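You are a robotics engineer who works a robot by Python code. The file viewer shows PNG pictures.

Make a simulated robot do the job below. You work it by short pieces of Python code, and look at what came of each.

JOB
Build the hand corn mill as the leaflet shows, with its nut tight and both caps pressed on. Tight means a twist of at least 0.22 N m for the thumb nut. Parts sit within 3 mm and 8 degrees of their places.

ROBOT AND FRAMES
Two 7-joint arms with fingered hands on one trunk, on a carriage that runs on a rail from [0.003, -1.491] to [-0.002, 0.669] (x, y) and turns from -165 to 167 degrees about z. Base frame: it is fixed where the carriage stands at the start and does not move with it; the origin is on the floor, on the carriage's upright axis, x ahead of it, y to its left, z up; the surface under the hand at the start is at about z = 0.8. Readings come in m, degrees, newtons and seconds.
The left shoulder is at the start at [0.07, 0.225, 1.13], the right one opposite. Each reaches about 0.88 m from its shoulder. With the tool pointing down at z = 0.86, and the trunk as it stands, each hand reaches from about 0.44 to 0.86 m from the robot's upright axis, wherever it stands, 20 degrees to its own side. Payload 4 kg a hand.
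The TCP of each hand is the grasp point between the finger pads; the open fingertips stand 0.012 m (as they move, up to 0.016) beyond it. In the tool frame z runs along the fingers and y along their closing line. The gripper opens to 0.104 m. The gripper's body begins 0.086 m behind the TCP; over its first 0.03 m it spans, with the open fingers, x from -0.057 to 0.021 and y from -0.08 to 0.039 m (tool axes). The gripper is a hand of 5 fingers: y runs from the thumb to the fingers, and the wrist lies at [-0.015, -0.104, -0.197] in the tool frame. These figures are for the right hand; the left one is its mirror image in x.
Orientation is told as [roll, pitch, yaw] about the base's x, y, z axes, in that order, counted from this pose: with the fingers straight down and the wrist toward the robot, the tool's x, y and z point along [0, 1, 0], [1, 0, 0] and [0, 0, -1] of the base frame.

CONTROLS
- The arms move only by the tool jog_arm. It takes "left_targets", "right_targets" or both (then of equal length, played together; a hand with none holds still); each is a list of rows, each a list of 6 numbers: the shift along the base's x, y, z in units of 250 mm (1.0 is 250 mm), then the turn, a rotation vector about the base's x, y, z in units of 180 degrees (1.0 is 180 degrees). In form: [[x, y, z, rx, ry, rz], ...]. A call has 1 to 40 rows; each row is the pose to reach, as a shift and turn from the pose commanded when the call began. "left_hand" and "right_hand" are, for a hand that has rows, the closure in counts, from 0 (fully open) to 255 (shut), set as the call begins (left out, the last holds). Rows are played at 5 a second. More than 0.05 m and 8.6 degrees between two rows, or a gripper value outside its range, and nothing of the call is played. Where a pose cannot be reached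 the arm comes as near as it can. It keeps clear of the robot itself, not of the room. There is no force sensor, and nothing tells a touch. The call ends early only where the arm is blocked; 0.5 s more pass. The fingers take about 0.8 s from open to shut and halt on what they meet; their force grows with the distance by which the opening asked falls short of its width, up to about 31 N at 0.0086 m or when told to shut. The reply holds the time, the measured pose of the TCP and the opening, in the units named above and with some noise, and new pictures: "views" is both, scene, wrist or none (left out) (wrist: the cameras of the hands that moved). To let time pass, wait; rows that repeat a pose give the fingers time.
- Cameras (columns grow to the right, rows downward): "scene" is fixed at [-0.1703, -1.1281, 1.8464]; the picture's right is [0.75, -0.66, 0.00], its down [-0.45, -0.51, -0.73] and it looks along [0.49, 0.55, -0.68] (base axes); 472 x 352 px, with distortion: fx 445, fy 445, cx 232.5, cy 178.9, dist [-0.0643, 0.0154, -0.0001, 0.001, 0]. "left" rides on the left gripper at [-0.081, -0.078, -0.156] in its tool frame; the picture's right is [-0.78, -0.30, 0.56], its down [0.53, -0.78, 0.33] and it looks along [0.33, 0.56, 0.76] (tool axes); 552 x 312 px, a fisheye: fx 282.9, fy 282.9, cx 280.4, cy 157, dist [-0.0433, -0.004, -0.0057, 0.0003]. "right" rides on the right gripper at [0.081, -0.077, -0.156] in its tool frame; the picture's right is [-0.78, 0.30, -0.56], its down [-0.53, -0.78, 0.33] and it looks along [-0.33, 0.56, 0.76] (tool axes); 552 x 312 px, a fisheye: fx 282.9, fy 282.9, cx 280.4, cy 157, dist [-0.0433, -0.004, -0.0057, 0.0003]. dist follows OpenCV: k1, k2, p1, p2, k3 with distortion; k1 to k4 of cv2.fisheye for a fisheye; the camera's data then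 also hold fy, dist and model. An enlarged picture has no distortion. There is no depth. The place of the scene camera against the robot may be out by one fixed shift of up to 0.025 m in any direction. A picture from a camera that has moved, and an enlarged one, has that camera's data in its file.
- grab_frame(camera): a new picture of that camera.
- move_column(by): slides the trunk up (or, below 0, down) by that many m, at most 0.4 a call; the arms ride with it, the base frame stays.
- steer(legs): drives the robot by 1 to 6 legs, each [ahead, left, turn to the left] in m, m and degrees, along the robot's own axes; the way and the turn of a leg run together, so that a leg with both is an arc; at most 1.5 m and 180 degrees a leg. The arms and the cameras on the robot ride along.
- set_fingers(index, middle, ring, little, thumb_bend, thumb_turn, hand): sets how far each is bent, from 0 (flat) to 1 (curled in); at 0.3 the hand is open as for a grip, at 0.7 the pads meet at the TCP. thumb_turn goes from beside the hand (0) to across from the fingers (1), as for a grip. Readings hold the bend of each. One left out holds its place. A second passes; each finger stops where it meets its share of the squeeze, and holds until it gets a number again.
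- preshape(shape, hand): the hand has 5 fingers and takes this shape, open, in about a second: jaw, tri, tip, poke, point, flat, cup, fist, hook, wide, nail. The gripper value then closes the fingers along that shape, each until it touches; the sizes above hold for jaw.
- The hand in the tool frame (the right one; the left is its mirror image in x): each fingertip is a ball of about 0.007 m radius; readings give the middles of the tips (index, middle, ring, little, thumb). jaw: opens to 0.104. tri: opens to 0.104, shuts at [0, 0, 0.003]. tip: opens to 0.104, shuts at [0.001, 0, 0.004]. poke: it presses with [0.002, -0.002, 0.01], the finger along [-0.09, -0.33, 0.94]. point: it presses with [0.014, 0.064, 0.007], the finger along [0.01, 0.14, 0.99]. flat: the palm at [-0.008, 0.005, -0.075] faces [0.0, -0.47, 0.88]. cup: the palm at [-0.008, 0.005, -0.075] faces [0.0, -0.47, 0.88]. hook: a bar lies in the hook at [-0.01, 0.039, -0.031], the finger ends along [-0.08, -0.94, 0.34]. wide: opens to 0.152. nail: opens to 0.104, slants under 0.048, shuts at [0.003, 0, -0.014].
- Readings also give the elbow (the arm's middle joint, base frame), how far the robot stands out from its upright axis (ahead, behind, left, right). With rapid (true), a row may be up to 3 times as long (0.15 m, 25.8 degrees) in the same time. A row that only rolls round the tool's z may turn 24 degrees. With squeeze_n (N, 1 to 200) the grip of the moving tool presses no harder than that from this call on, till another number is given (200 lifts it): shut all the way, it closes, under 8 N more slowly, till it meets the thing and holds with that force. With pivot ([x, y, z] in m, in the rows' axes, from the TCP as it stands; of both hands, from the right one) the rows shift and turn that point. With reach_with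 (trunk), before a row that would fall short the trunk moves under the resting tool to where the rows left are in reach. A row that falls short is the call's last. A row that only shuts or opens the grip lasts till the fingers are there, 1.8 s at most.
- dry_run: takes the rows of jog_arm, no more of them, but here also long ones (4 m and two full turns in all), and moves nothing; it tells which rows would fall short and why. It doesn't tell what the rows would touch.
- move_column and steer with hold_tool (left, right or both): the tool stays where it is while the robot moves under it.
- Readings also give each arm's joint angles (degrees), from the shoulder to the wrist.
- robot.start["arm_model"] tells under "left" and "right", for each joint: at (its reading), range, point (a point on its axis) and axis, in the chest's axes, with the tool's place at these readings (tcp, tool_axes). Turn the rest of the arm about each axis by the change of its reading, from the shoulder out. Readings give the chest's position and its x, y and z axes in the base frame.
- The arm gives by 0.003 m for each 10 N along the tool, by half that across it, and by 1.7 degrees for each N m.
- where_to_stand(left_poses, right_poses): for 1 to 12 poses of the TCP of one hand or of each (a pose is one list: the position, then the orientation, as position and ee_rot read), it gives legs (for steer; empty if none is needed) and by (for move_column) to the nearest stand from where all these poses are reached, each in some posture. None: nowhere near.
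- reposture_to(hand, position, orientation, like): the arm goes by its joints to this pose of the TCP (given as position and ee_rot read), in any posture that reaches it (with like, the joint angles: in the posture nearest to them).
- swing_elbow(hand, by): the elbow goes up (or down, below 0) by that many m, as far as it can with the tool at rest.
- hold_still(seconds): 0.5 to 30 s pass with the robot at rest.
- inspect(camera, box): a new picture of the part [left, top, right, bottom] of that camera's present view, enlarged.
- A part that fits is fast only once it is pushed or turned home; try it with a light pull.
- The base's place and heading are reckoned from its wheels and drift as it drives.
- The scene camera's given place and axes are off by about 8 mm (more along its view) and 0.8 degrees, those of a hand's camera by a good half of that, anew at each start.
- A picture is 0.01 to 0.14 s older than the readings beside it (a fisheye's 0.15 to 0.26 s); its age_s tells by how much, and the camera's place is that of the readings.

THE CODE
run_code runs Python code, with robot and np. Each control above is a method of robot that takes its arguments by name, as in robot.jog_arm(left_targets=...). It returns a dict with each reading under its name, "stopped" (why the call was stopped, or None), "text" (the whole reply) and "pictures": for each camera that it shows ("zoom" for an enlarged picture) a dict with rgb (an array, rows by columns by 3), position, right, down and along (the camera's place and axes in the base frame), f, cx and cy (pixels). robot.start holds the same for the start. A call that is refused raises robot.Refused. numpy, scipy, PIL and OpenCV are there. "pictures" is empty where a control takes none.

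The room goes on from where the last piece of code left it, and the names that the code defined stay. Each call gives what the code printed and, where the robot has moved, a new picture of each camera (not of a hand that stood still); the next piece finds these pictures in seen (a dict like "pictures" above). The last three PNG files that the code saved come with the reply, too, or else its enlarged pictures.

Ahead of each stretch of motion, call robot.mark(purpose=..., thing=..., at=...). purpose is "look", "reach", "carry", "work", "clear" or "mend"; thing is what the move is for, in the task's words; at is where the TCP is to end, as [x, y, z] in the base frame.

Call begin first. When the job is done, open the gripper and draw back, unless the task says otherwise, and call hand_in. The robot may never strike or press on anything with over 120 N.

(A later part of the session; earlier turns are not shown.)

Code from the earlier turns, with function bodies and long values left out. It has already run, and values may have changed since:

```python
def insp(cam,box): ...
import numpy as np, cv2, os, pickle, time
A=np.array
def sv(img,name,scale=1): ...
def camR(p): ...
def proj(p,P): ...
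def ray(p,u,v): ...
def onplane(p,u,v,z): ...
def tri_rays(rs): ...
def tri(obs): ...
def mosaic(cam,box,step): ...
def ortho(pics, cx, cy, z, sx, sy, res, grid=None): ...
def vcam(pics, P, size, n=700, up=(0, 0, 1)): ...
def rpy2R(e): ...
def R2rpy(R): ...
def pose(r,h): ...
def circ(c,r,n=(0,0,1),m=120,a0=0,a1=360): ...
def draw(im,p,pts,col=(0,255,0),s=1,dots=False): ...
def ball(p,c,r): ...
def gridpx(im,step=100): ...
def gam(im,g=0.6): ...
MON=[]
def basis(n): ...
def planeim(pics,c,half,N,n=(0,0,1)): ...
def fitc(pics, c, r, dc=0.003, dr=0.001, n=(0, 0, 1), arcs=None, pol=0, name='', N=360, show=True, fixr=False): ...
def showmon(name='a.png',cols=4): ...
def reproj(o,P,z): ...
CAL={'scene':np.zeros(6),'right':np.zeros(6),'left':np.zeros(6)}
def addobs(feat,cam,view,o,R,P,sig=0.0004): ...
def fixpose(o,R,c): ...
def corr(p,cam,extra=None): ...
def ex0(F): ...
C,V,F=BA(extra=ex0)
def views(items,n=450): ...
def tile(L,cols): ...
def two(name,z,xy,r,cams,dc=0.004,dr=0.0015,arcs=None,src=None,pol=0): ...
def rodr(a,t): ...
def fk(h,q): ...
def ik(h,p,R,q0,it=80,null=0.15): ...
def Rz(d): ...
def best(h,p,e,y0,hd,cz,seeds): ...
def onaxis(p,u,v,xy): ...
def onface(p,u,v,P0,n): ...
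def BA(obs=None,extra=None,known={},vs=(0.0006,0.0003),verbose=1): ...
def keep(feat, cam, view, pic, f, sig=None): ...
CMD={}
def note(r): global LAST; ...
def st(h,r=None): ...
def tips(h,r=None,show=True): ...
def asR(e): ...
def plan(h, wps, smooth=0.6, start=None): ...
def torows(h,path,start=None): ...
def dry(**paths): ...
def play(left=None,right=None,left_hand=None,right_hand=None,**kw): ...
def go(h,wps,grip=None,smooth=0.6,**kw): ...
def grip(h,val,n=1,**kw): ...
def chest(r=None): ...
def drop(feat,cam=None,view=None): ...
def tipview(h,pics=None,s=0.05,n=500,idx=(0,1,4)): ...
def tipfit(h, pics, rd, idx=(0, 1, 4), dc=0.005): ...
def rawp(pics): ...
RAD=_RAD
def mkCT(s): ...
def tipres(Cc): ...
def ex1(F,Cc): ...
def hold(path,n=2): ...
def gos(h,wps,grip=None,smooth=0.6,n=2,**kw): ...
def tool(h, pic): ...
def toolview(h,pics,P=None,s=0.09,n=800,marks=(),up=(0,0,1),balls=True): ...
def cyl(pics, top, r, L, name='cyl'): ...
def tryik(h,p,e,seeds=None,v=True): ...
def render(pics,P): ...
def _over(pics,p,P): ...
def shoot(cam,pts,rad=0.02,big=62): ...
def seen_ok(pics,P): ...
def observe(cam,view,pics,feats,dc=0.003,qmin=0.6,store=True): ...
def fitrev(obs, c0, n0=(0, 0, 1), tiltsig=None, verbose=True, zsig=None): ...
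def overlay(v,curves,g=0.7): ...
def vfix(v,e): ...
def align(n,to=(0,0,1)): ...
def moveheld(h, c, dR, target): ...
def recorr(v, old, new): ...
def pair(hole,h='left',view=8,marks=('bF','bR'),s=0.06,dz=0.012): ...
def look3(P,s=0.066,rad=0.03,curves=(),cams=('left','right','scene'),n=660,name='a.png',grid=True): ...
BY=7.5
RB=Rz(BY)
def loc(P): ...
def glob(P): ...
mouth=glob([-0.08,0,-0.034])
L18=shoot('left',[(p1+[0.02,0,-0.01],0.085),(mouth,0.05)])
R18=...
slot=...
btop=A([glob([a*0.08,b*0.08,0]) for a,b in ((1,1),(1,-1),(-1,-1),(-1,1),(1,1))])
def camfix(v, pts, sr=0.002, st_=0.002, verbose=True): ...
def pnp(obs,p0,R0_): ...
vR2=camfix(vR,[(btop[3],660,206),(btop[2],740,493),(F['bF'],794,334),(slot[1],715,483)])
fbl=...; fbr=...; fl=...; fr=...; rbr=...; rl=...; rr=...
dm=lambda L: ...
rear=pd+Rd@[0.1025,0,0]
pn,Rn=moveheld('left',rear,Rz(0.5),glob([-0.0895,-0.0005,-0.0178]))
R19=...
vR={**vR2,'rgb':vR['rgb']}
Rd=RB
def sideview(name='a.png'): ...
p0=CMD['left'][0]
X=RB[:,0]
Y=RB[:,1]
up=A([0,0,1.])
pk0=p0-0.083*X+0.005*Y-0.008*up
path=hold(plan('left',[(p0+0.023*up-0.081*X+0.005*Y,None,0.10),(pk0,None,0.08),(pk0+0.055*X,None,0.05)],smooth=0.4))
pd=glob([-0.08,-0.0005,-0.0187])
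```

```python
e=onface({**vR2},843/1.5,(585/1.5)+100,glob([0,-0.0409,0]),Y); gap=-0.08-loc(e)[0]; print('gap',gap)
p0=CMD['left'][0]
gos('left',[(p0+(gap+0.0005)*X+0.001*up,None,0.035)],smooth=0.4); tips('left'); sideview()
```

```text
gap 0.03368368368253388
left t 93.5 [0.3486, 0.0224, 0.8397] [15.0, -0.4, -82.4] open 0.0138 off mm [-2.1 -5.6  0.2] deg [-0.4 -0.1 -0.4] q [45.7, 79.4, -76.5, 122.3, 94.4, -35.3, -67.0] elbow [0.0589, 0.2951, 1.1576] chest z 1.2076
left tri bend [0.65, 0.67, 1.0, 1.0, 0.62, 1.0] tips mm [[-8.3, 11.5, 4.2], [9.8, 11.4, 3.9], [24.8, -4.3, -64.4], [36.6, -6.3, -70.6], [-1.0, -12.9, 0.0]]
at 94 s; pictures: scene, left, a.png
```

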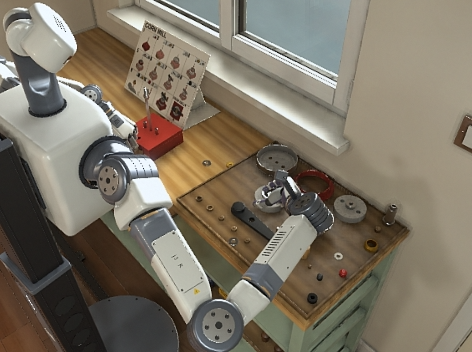

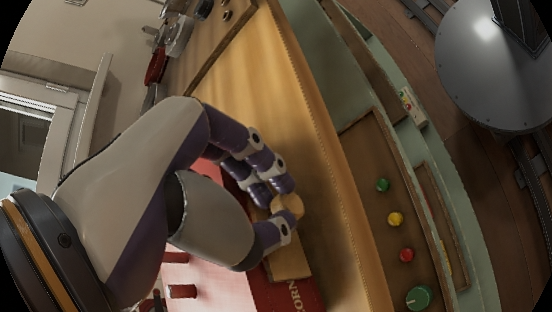

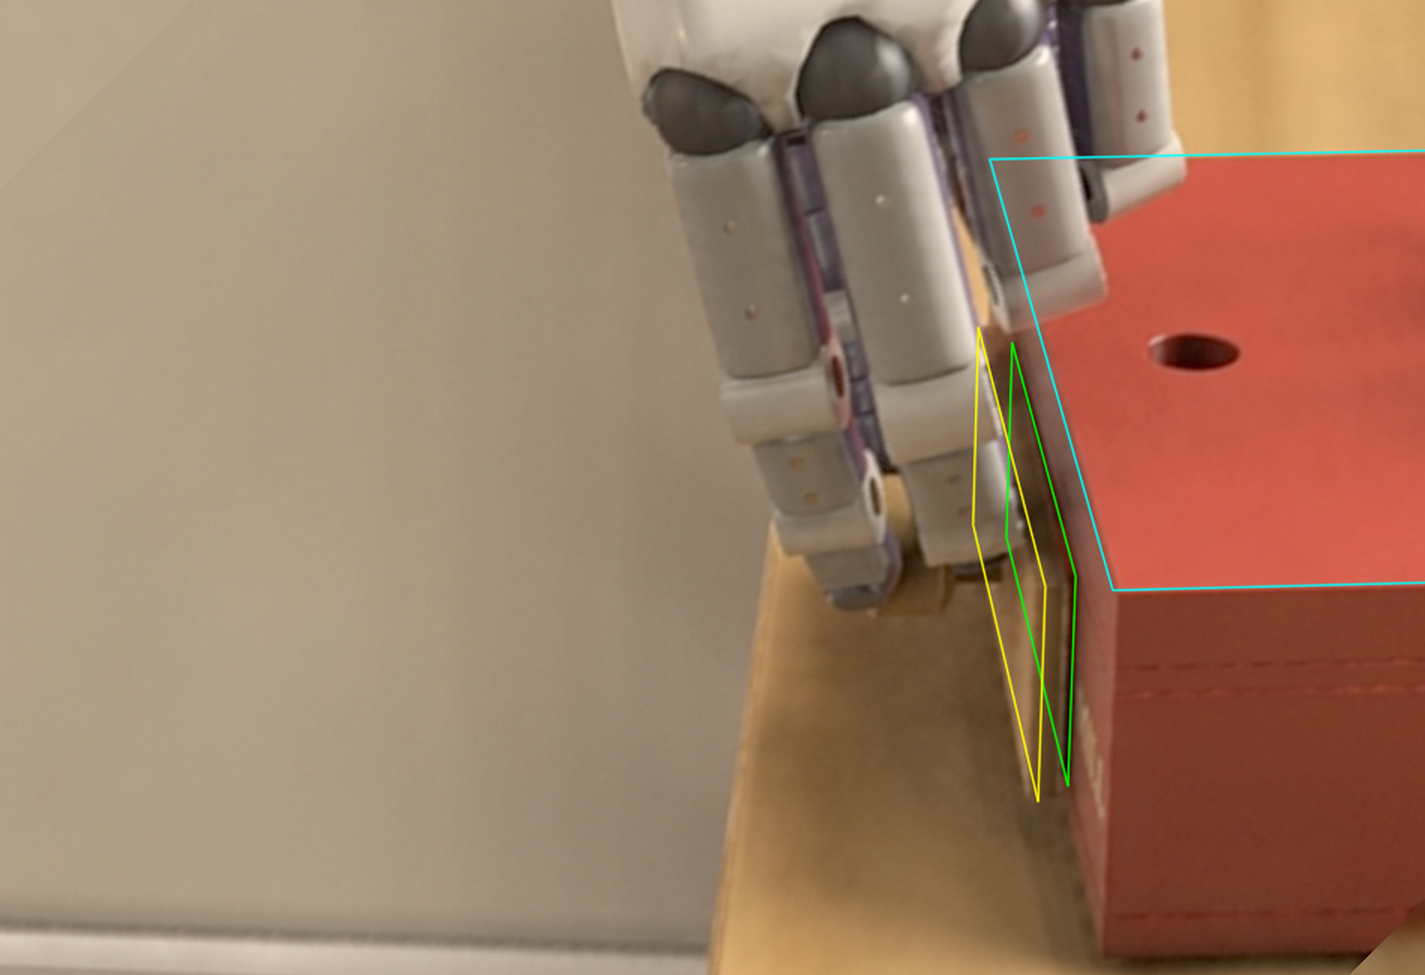

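```python
p0=CMD['left'][0]
gos('left',[(p0+0.0022*X-0.0045*Y,None,0.015)],smooth=0.2); tips('left'); sideview()
```

```text
left t 94.6 [0.3516, 0.0208, 0.8411] [14.9, -0.2, -82.3] open 0.0137 off mm [-1.9 -3.   1.6] deg [-0.2  0.1 -0.3] q [45.9, 78.8, -76.4, 122.3, 93.2, -35.8, -65.5] elbow [0.0581, 0.294, 1.151] chest z 1.2073
left tri bend [0.67, 0.69, 1.0, 1.0, 0.6, 1.0] tips mm [[-9.1, 10.8, 4.2], [8.8, 9.4, 2.3], [24.8, -4.3, -64.4], [36.6, -6.3, -70.6], [-2.1, -14.9, 0.6]]
at 95 s; pictures: scene, a.png
```

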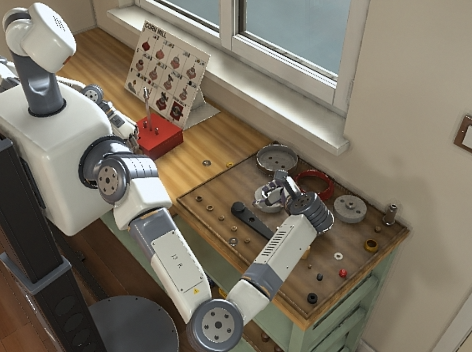

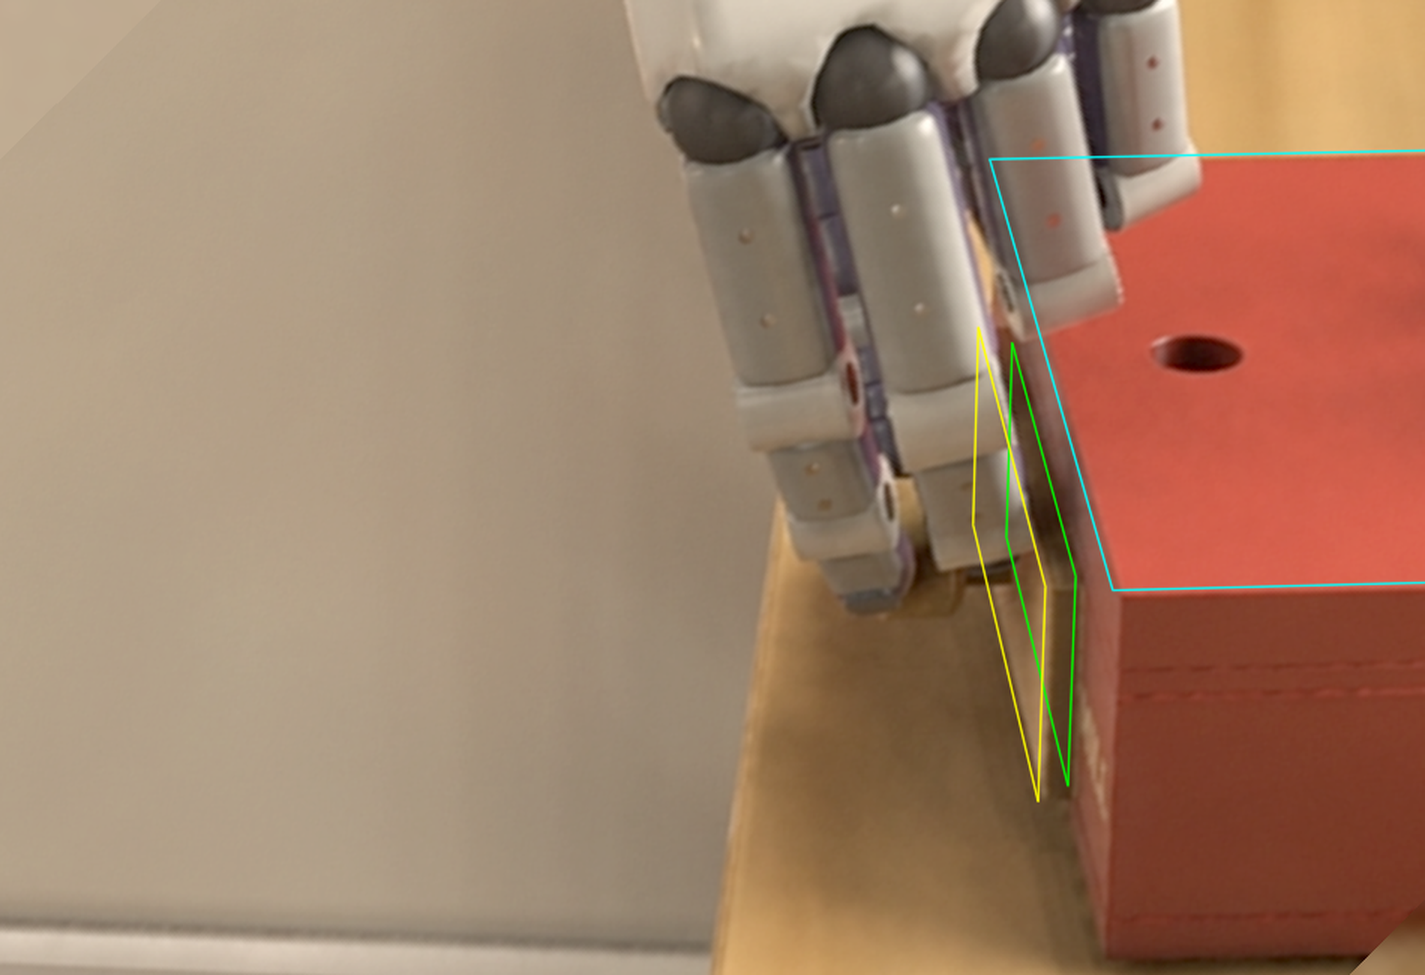

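```python
p0=CMD['left'][0]; OBSP=(A([0.45,0.22,1.02]),[-40,0,0])
robot.mark(purpose='clear',thing='drawer',at=OBSP[0].tolist())
path=[CMD['left']]*2+plan('left',[(p0-0.012*X+0.035*up,None,0.08),([0.34,0.13,0.95],[0,0,-60],0.2),(OBSP[0],OBSP[1],0.2)])
if dry(left=path): play(left=path,left_hand=130,squeeze_n=200); tips('left')
robot.mark(purpose='reach',thing='pan',at=[0.6504,-0.3886,0.828])
note(robot.preshape(shape='tri',hand='right')); tips('right')
sideview()
L20=shoot('left',[(F['bF'],0.015),(F['pL'],0.015),(F['pR'],0.015),(F['top'],0.01),(F['wA'],0.02),(F['wB'],0.02),(F['cup1'],0.015),(F['panC'],0.04)])
R20=shoot('right',[(F['cup1'],0.015),(F['cup2'],0.015),(F['wA'],0.02),(F['panC'],0.075),(F['panC'],0.04),(F['bF'],0.015)])
RAD['pR']=0.0044
_=observe('left',20,L20,['bF','pL','pR','top','wA','wB','cup1','panC','panL','panR'],0.004,qmin=0.5);_=observe('right',20,R20,['cup1','cup2','wA','panC','panL','panR','bF'],0.004,qmin=0.5); showmon('b.png',6)
```

```text
dry left 21 every row is in reach
left t 100.1 [0.4502, 0.2213, 1.0185] [-40.0, 0.0, 0.1] open 0.0517 off mm [ 0.2  1.3 -1.5] deg [0.  0.  0.1] q [55.3, 86.2, -60.9, 87.2, 134.5, -53.8, -11.3] elbow [0.0329, 0.2973, 1.1913] chest z 1.2082
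left tri bend [0.5, 0.5, 0.95, 0.96, 0.5, 1.0] tips mm [[-9.5, 33.2, 3.3], [8.3, 33.4, 4.1], [25.4, -7.6, -56.8], [35.7, -8.2, -62.5], [-0.2, -33.6, 3.2]]
right tri bend [0.31, 0.35, 0.95, 0.96, 0.36, 0.98] tips mm [[8.5, 57.6, 3.8], [-8.7, 52.5, 4.2], [-24.7, -6.9, -54.5], [-36.2, -7.6, -61.5], [0.1, -58.7, 1.2]]
left 20 {'bF': (-0.4, -0.5, 0.77), 'pL': (-0.0, -1.1, 0.45), 'pR': (0.0, -1.0, 0.42), 'top': (0.3, -3.5, 0.91), 'wA': (-1.0, 0.4, 0.43), 'wB': (-0.1, -0.8, 0.8), 'cup1': (-0.8, -0.6, 0.62), 'panC': (0.4, -1.0, 0.66), 'panL': (0.7, -1.2, 0.42), 'panR': (0.3, -1.1, 0.74)}
right 20 {'cup1': (-0.4, -1.1, 0.97), 'cup2': (-0.5, -1.1, 0.99), 'wA': (-0.3, -1.3, 0.82), 'panC': (-1.0, -1.5, 0.78), 'panL': (-0.9, -1.5, 0.78), 'panR': (-1.1, -1.6, 0.86), 'bF': (0.5, 0.1, 0.45)}
at 101 s; pictures: scene, right, left, a.png, b.png
```

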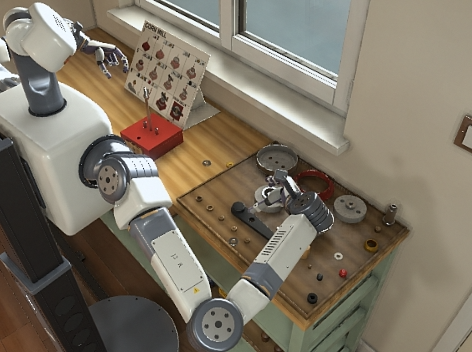

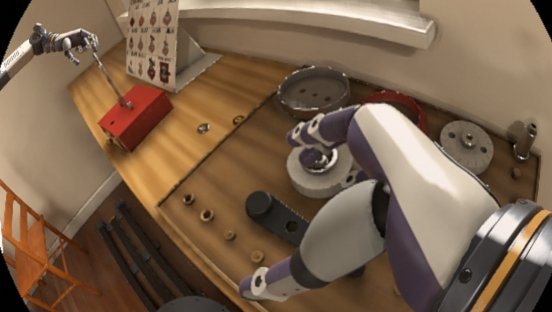

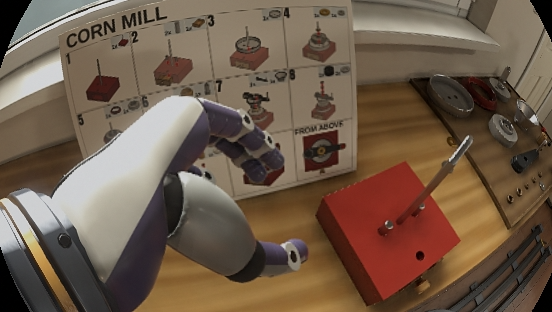

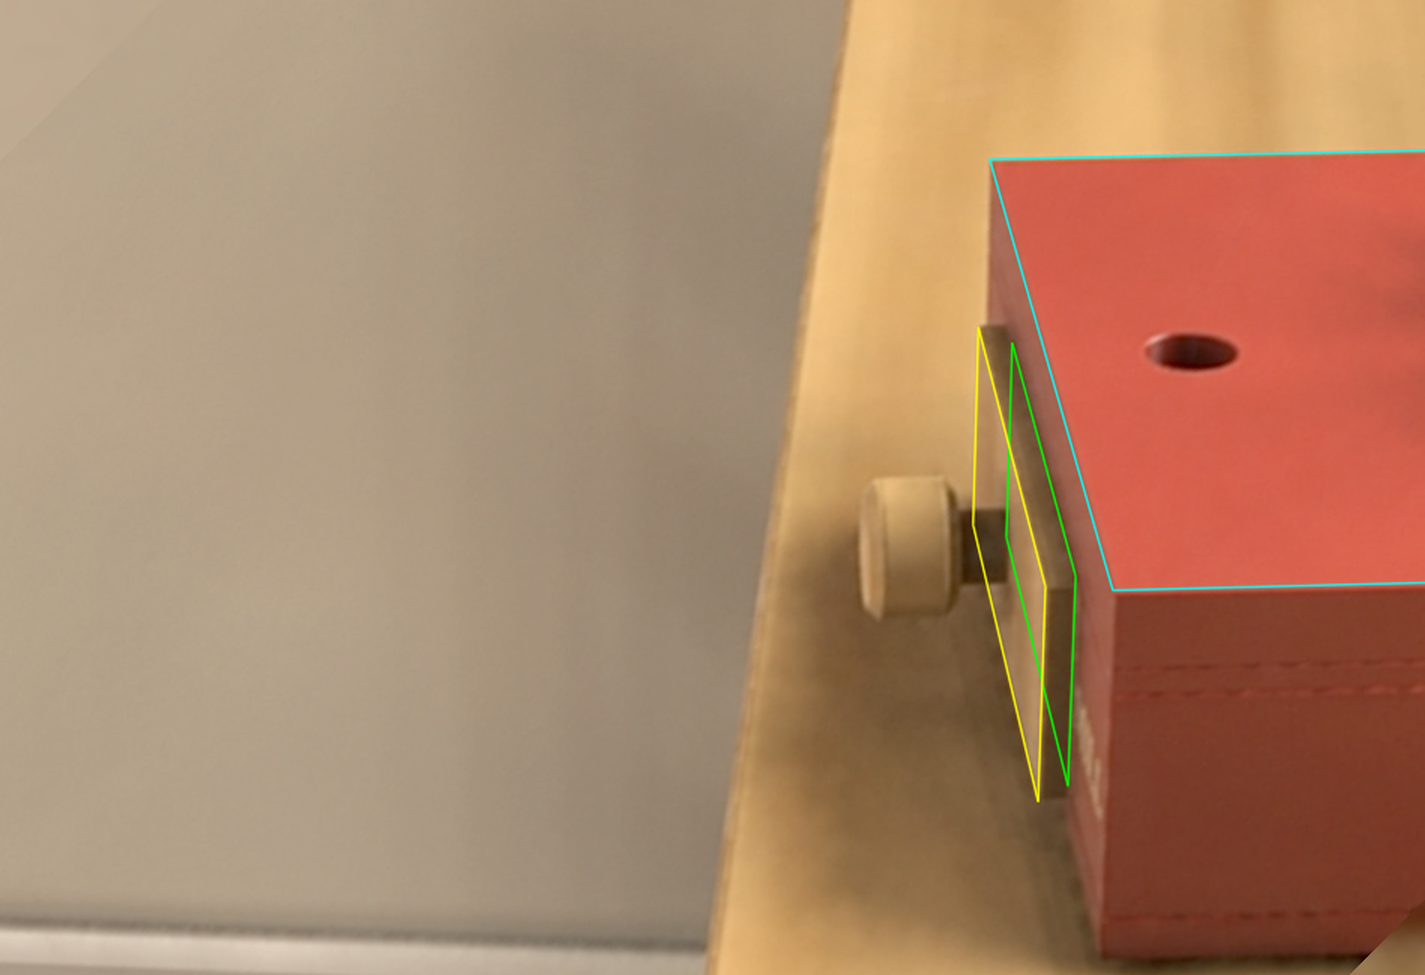

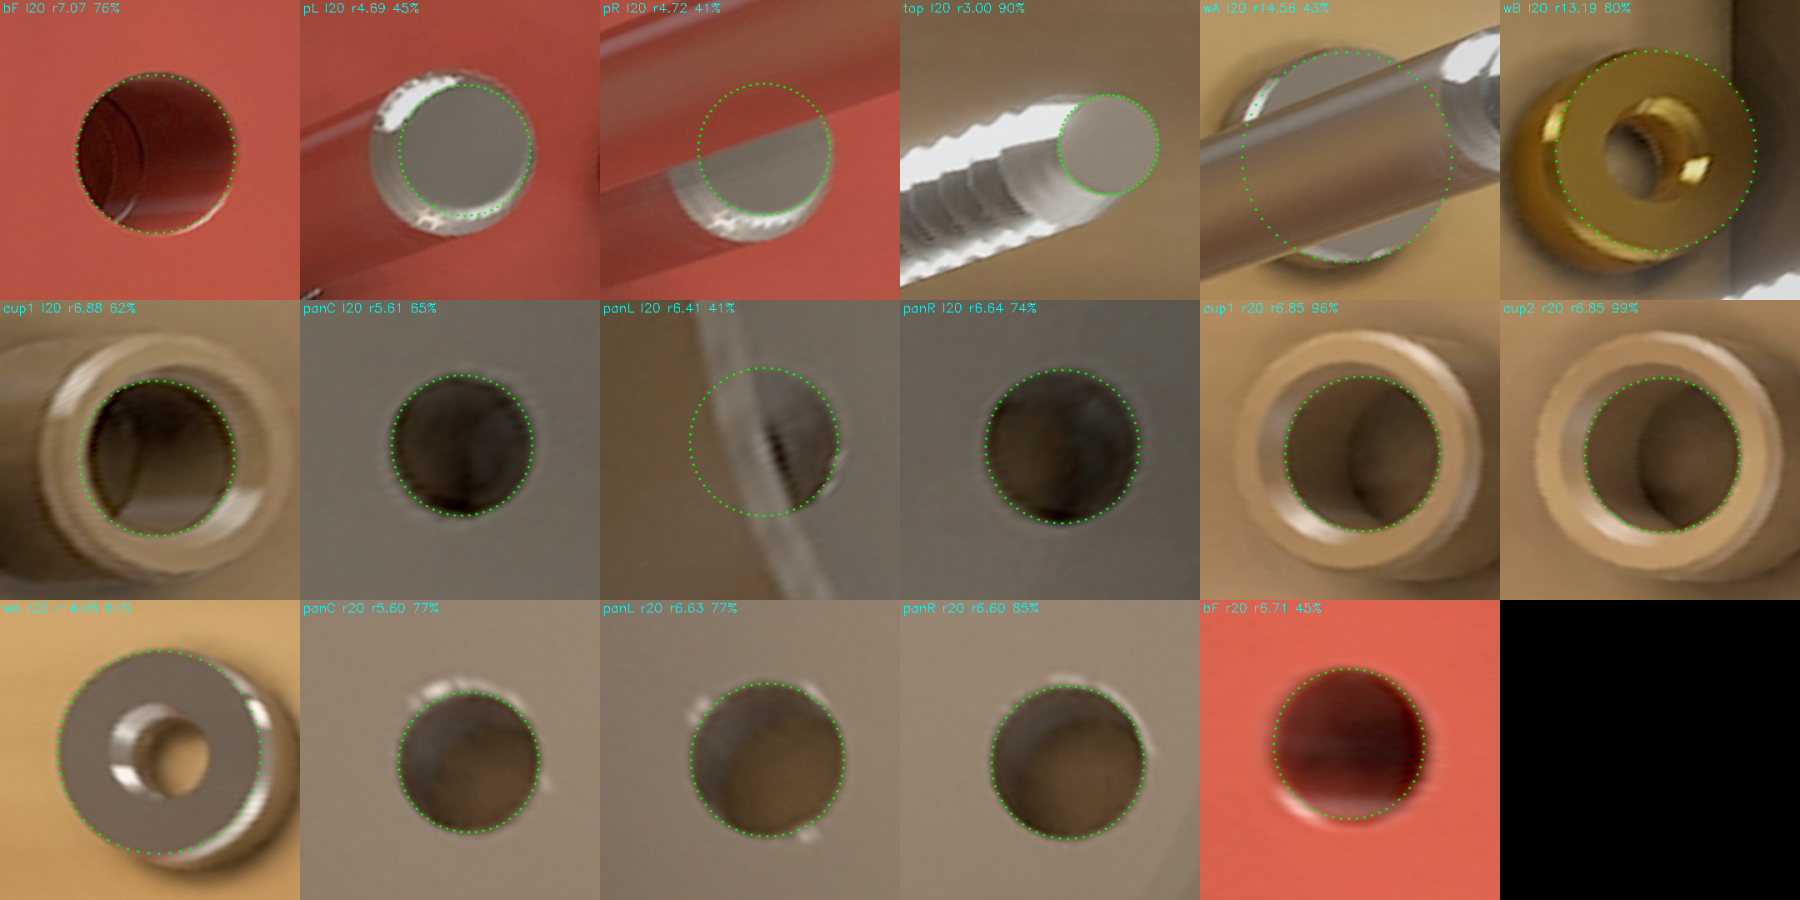

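```python
RAD['top']=0.0030; RAD['pL']=RAD['pR']=0.0046
_=observe('left',20,L20,['pL','top'],0.004,qmin=0.4); MON.clear()
C,V,F1=BA(extra=ex1,vs=(0.0015,0.0008),verbose=['wA','wB','bF','bR','bL','pL','top','cup1','panC','panL','panR','runtop','bedtop']); CAL.update(C); F.update(F1)
a=insp('left',[225,60,290,135]); b=insp('left',[295,55,350,130]); c_=insp('left',[225,0,350,65])
sv(np.hstack([gam(a['rgb'],0.8),gam(b['rgb'],0.8)]),'a.png',1.7); sv(gam(c_['rgb'],0.8),'b.png',2)
```

```text
left 20 {'pL': (-0.1, -1.2, 0.45), 'top': (-3.4, 3.6, 0.35)}
scene rot deg [-0.1  -0.5  -0.17] t mm [-1.2 14.6  9.9] sd [0.08 0.08 0.06] [1.9 2.  1.7]
right rot deg [-0.16 -0.12 -0.72] t mm [-1.8  0.9 -0.8] sd [0.08 0.07 0.06] [0.5 0.5 0.6]
left rot deg [0.15 0.08 0.25] t mm [2.8 4.  3.1] sd [0.07 0.07 0.06] [0.4 0.5 0.5]
stand [-0.0002  0.0003 -0.0007]
wA [ 0.5295 -0.1824  0.8049] sd [0.4 0.4 0.6] s0:0.1 r0:0.1 l0:0.0 l3:0.0 r3:0.1 l4:0.1 l7:0.0 r16:0.1 r18:0.1 r20:0.1
wB [ 0.5838 -0.2443  0.8056] sd [0.5 0.4 0.6] s0:0.2 r0:0.1 l0:0.0 l3:0.0 l4:0.0 l7:0.1 l20:0.1
panC [ 0.7085 -0.3486  0.8114] sd [0.6 0.5 0.6] s0:0.1 r0:0.1 l0:0.1 l3:0.0 r3:0.1 r16:0.0 r18:0.1 l20:0.1 r20:0.0
panL [ 0.7086 -0.3176  0.8115] sd [0.6 0.5 0.6] s0:0.1 r0:0.0 l0:0.1 l3:0.0 r3:0.0 r16:0.0 r20:0.1
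panR [ 0.7085 -0.3795  0.8114] sd [0.6 0.5 0.6] s0:0.1 r0:0.0 l0:0.1 l3:0.0 r3:0.1 r16:0.1 l20:0.1 r20:0.0
cup1 [ 0.3967 -0.31    0.8153] sd [0.4 0.3 0.5] s0:0.1 r0:0.1 l0:0.1 l3:0.1 r3:0.1 l4:0.1 r7:0.0 r10:0.0 l15:0.0 l16:0.0 r16:0.0 r18:0.0 l20:0.2 r20:0.0
bF [0.3924 0.0273 0.8627] sd [0.4 0.4 0.6] r0:0.1 l0:0.1 l7:0.0 s0:0.1 l8:0.1 l9:0.0 l10:0.0 l13:0.1 r13:0.1 l20:0.1
bR [0.4541 0.0042 0.8627] sd [0.4 0.4 0.6] r0:0.1 l0:0.1 l7:0.0 s0:0.1 l8:0.1 l10:0.0 l13:0.1
bL [0.4461 0.0659 0.8624] sd [0.5 0.5 0.7] r0:0.1 l7:0.0 s0:0.1
bedtop [ 0.7163 -0.6587  0.8298] sd [0.7 0.7 0.8] s0:0.0 l0:0.0 r3:0.0
runtop [ 0.5616 -0.4653  0.8337] sd [0.5 0.4 0.6] s0:0.1 r0:0.1 l3:0.1 r3:0.0 l5:0.0
pL [0.4453 0.0654 0.8871] sd [0.4 0.4 0.6] l13:0.1 r13:0.1 l20:0.1
top [0.4499 0.0347 1.041 ] sd [0.5 0.6 0.6] s0:0.1 r13:0.0 l20:0.0
views {'r0': (0.06, 0.5), 'l0': (0.08, 0.3), 'l3': (0.11, 1.0), 'r3': (0.1, 0.9), 'l4': (0.11, 0.8), 'l5': (0.06, 0.4), 'l7': (0.08, 1.0), 'r7': (0.03, 0.7), 'l8': (0.04, 0.7), 'l9': (0.01, 0.3), 'l10': (0.01, 0.1), 'r10': (0.03, 0.7), 'l13': (0.03, 0.6), 'r13': (0.03, 0.6), 'l15': (0.02, 0.6), 'l16': (0.03, 1.0), 'r16': (0.02, 0.5), 'r18': (0.02, 0.5), 'l20': (0.04, 0.7), 'r20': (0.02, 0.6)}
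cost 28.6 n 134
at 101 s; pictures: a.png, b.png
```

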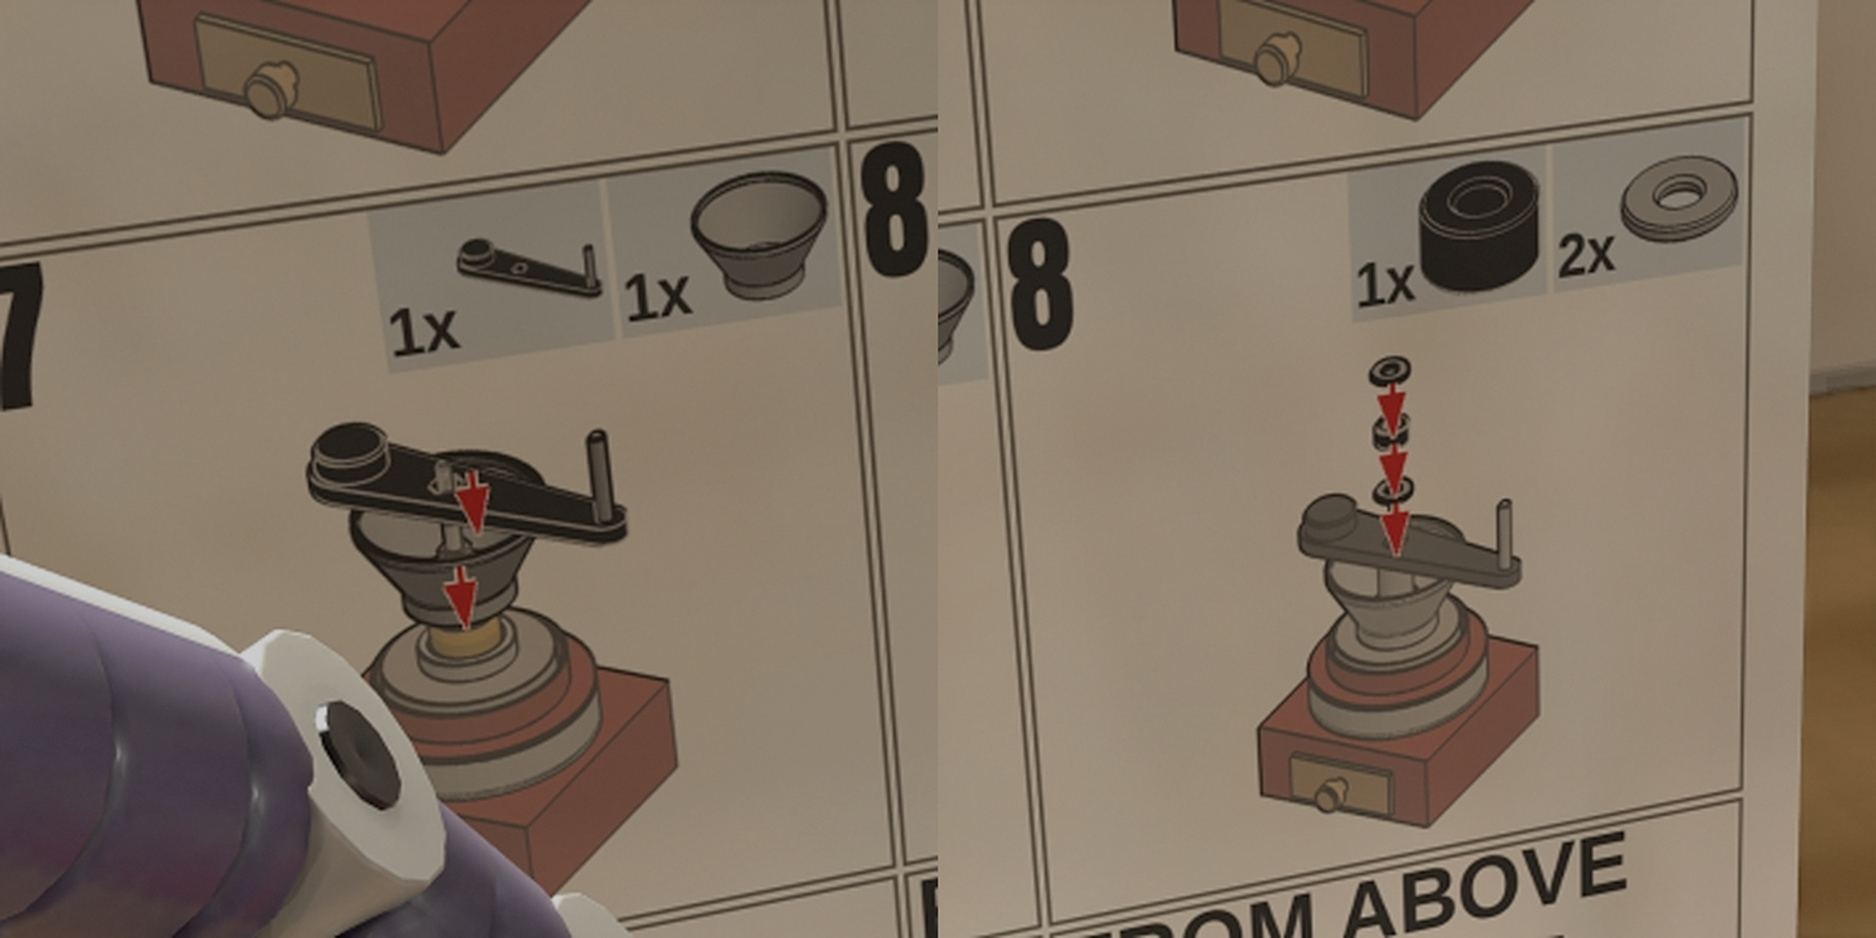

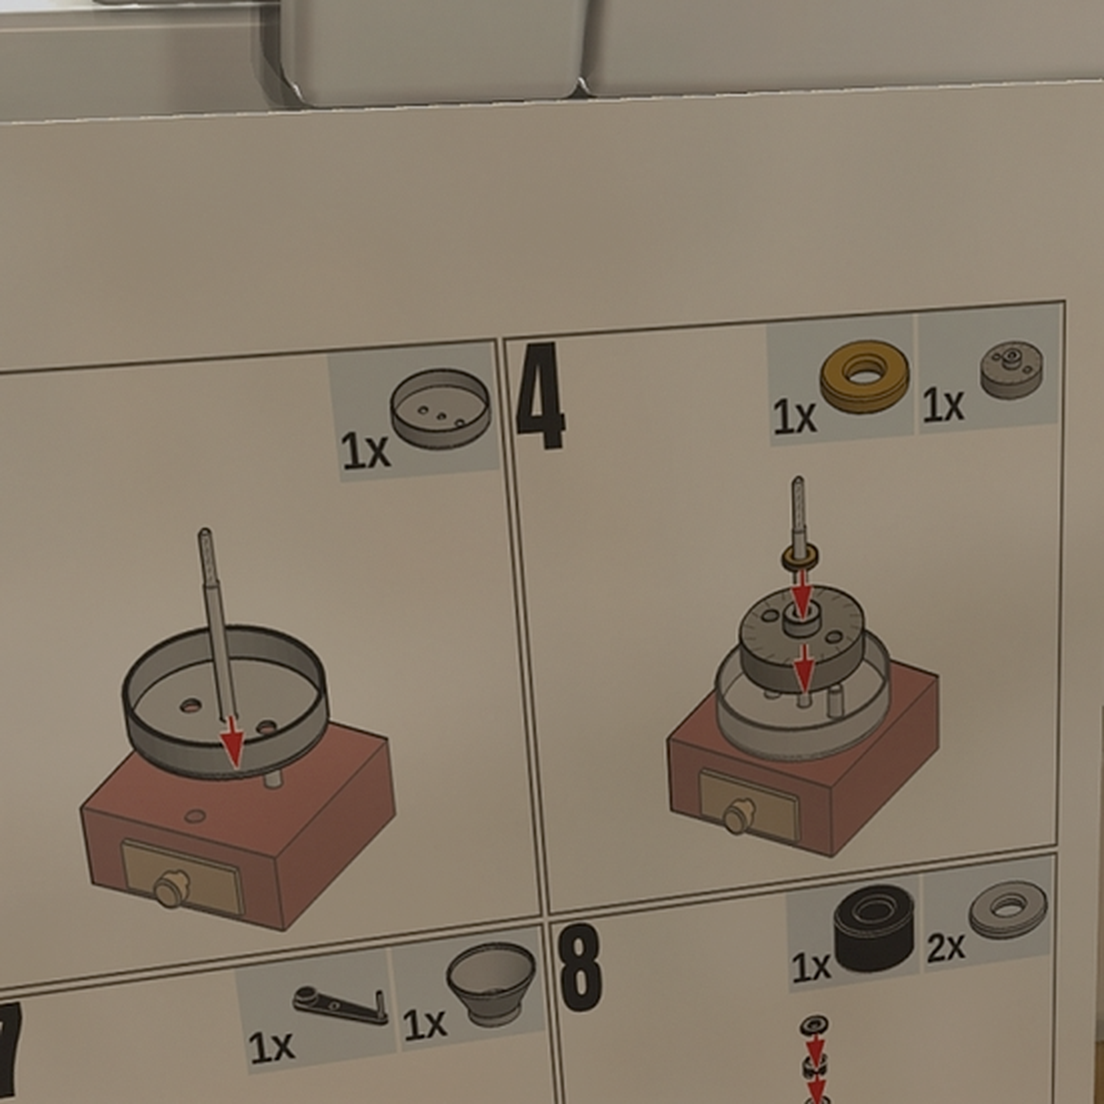

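```python
ZT=F['wA'][2]-0.003; ZY=ZT+0.0067; BC=(F['bL']+F['bR'])/2; BC[2]=F['bR'][2]; SH=F['top'][:2].copy(); print(ZT,ZY,BC)
def dirv(d): return A([np.cos(np.radians(d)),np.sin(np.radians(d)),0])
psi=35; Rg=rpy2R([0,-22,psi]); pc=F['panC'].copy()
pg=pc-0.0697*dirv(psi)-0.003*Rg[:,2]; pg[2]=ZY+0.0188; print(pg)
pa=plan('right',[(pg+[-0.03,-0.03,0.085],Rg,0.22),(pg+[0,0,0.035],None,0.12),(pg,None,0.06)])
Rp=Rz(BY)@Rg; off=Rz(BY)@(pg-[pc[0],pc[1],ZY])
pb=plan('right',[(pg+[-0.005,0,0.06],None,0.1),(A([0.60,-0.22,1.0])+off,Rp,0.2),(A([0.47,-0.07,1.07])+off,None,0.2),(A([*SH,1.06])+off,None,0.1),(A([*SH,BC[2]])+off,None,0.1)],start=(pg,Rg))
ok=dry(right=pa) and dry(right=pa+pb)
if ok:
    play(right=hold(pa,3),right_hand=195,squeeze_n=200); tips('right')
    R21=shoot('right',[(pg,0.04),(pc,0.04)]); _=observe('right',21,R21,['panC','panL','panR'],0.004); MON.clear()
    rim=[circ(pc+[0,0,0.0223],0.071),circ(pc+[0,0,0.0223],0.0683)]
    sv(np.hstack([toolview('right',R21,s=0.08,marks=rim),overlay(vcam(shoot('left',[(pg,0.05)]),pg,0.1,800),rim)]),'a.png')
```

```text
0.8018514831033575 0.8085514831033576 [0.4501 0.0351 0.8627]
[ 0.6505 -0.3892  0.8274]
dry right 16 every row is in reach
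dry right 40 every row is in reach
right t 105.2 [0.6511, -0.3879, 0.828] [0.4, -22.0, 34.9] open 0.0244 off mm [0.6 1.3 0.6] deg [0.3 0.2 0. ] q [23.9, 39.5, -34.3, 93.6, 43.6, -33.9, 2.2] elbow [0.2537, -0.6744, 0.9716] chest z 1.2088
right tri bend [0.61, 0.61, 0.95, 0.96, 0.6, 1.0] tips mm [[8.2, 19.0, 4.0], [-9.0, 18.6, 4.2], [-24.7, -6.9, -54.5], [-36.2, -7.6, -61.5], [0.2, -20.0, 3.3]]
right 21 {'panC': (-0.5, -0.3, 0.58), 'panL': (-0.6, -0.4, 0.97), 'panR': (2.9, 3.9, 0.37)}
at 105 s; pictures: scene, right, a.png
```

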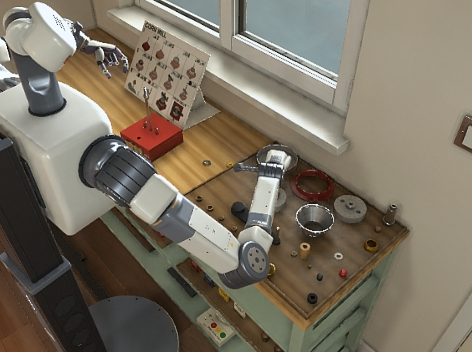

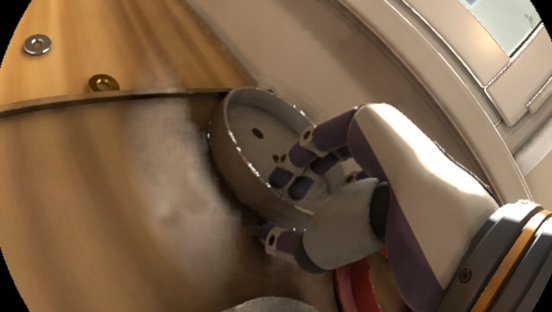

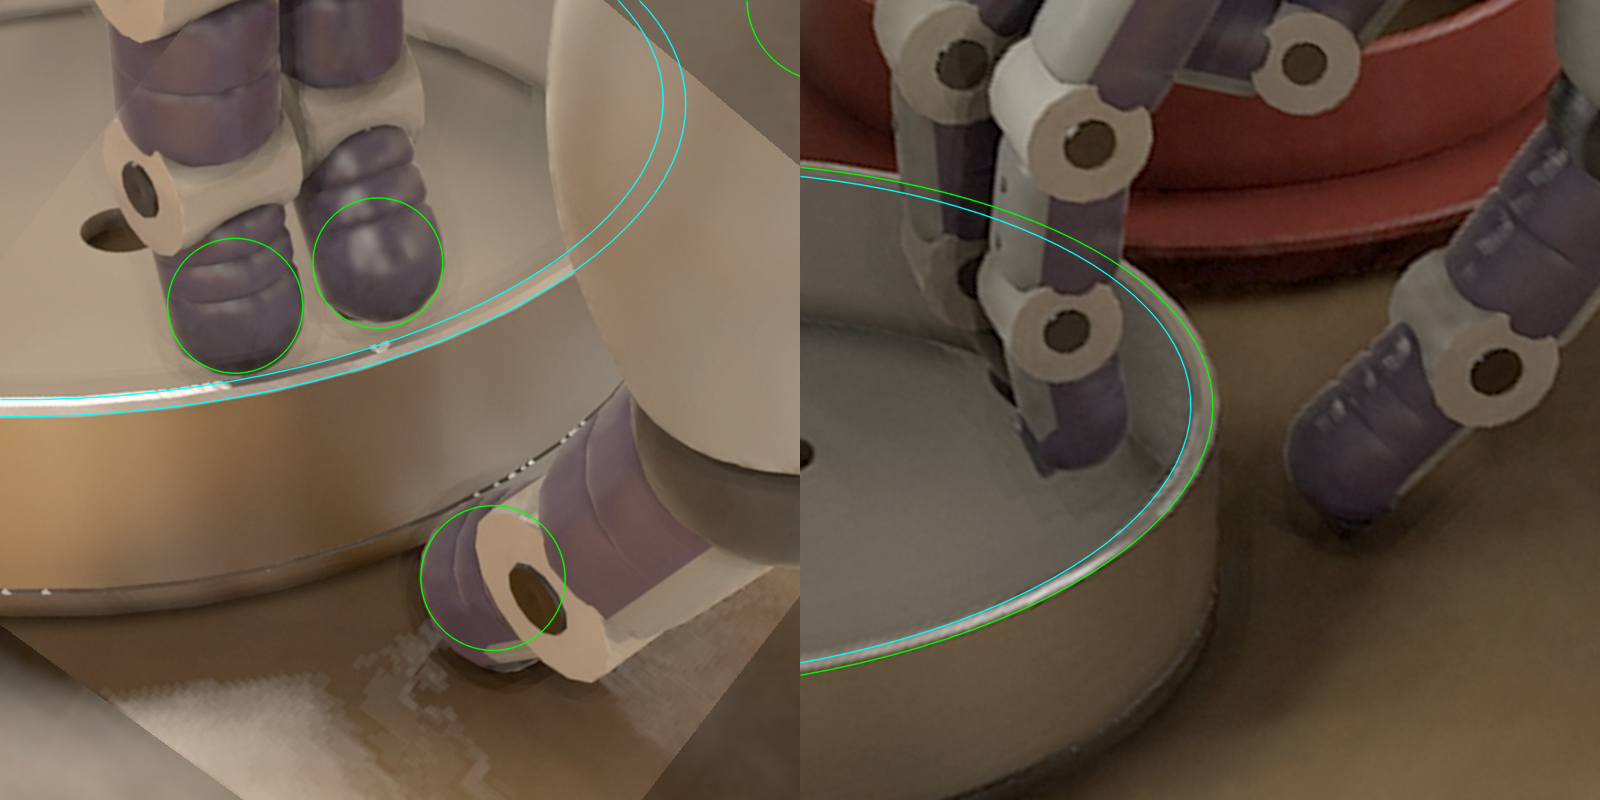

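```python
grip('right',255,n=2,squeeze_n=24)
R22=shoot('right',[(pg,0.04),(pc,0.04)]); _=observe('right',22,R22,['panC','panL'],0.004,store=False); MON.clear()
sv(np.hstack([toolview('right',R22,s=0.08,marks=rim),overlay(vcam(shoot('left',[(pc,0.085)]),pc+[0,0,0.01],0.19,800),rim)]),'a.png')
```

```text
right t 107.0 [0.6511, -0.388, 0.8277] [0.4, -22.0, 34.8] open 0.0002 off mm [0.6 1.2 0.3] deg [ 0.3  0.2 -0.1] q [23.9, 39.5, -34.3, 93.6, 43.7, -34.0, 2.2] elbow [0.2537, -0.6744, 0.9716] chest z 1.2088
right tri bend [0.7, 0.71, 0.98, 0.99, 0.68, 1.0] tips mm [[9.2, 4.6, 4.3], [-9.0, 5.3, 2.8], [-24.7, -6.5, -58.1], [-35.8, -8.2, -66.6], [0.3, -7.7, 2.2]]
right 22 {'panC': (-2.4, -1.5, 1.0), 'panL': (-2.7, -1.6, 1.0)}
at 107 s; pictures: scene, right, a.png
```

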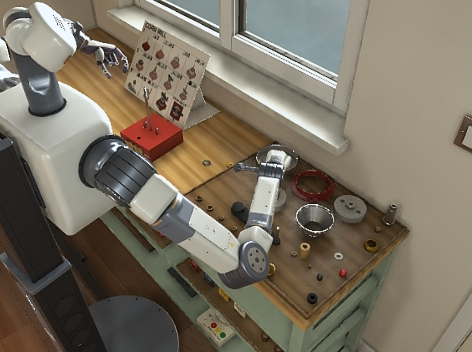

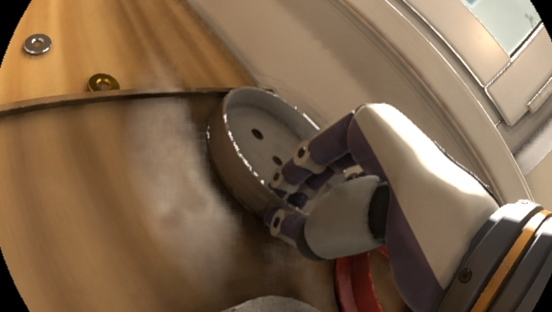

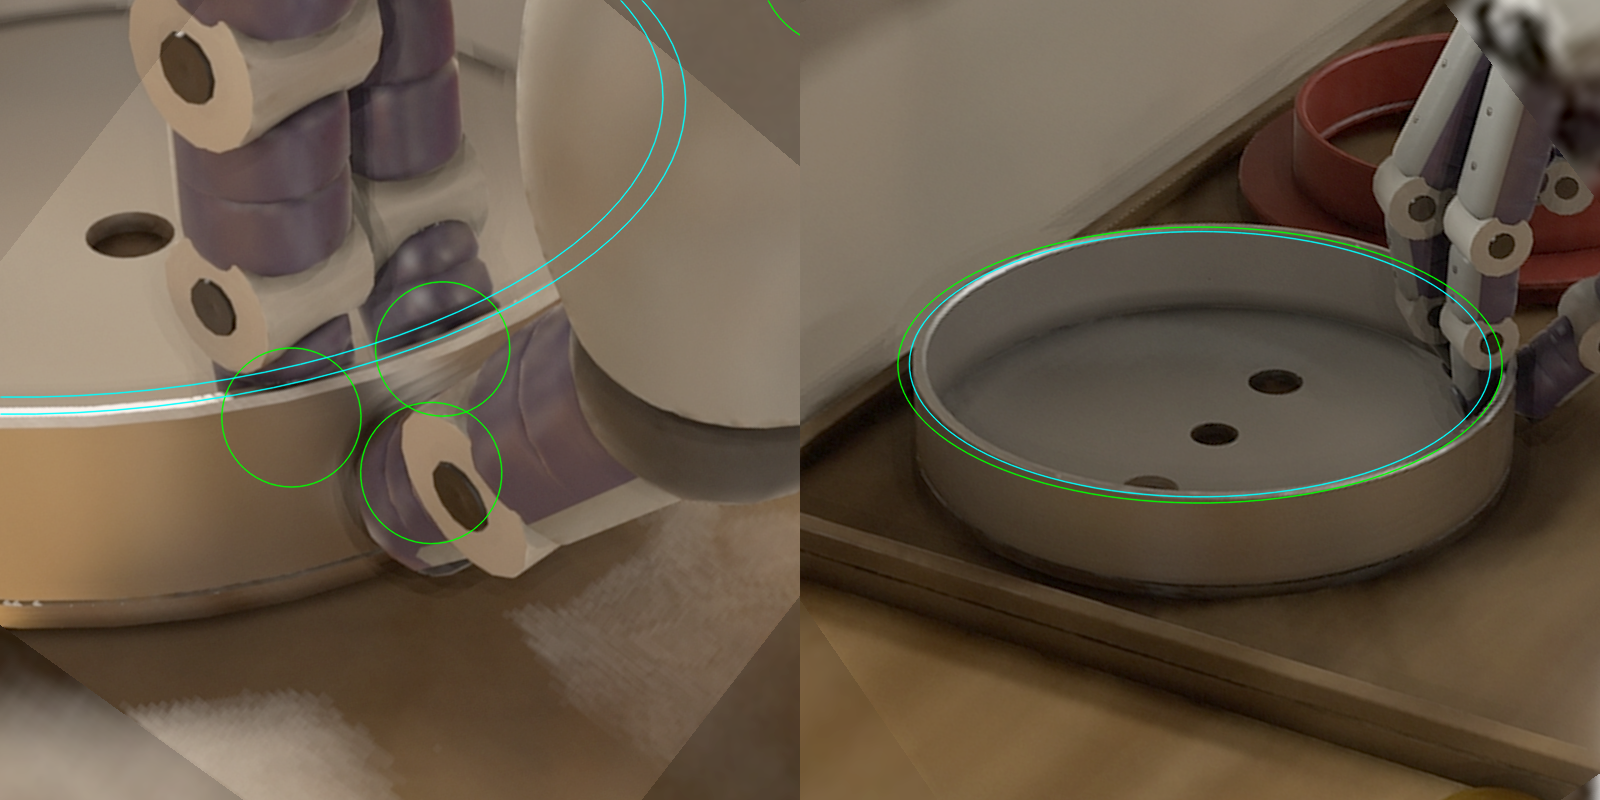

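```python
robot.mark(purpose='carry',thing='pan',at=(A([*SH,BC[2]])+off).tolist())
p0=CMD['right'][0]
gos('right',[(p0+[-0.003,0,0.035],None,0.04)],smooth=0.4); tips('right')
pc2=pc+[-0.005,-0.001,0.035]
R23=shoot('right',[(pc2,0.04),(pc2,0.08)]); L23=shoot('left',[(pc2,0.09)]); S23=shoot('scene',[(pc2,0.09)])
rim=[circ(pc2+[0,0,0.0223],0.071),circ(pc2+[0,0,0.0223],0.0683)]
sv(np.hstack([overlay(vcam(x,pc2+[0,0,0.01],0.19,660),rim) for x in (R23,L23,S23)]),'a.png')
```

```text
right t 109.0 [0.6466, -0.3893, 0.8619] [0.3, -21.7, 34.9] open 0.0002 off mm [-0.9 -0.1 -0.5] deg [0.1 0.4 0. ] q [25.1, 41.2, -32.8, 98.3, 43.5, -38.8, 4.9] elbow [0.2546, -0.6831, 0.979] chest z 1.2088
right tri bend [0.7, 0.7, 1.0, 1.0, 0.68, 1.0] tips mm [[6.4, 3.7, 4.0], [-7.5, 4.6, 3.1], [-25.1, -4.2, -65.2], [-36.7, -5.4, -71.8], [-1.0, -7.6, 2.5]]
at 109 s; pictures: scene, right, a.png
```

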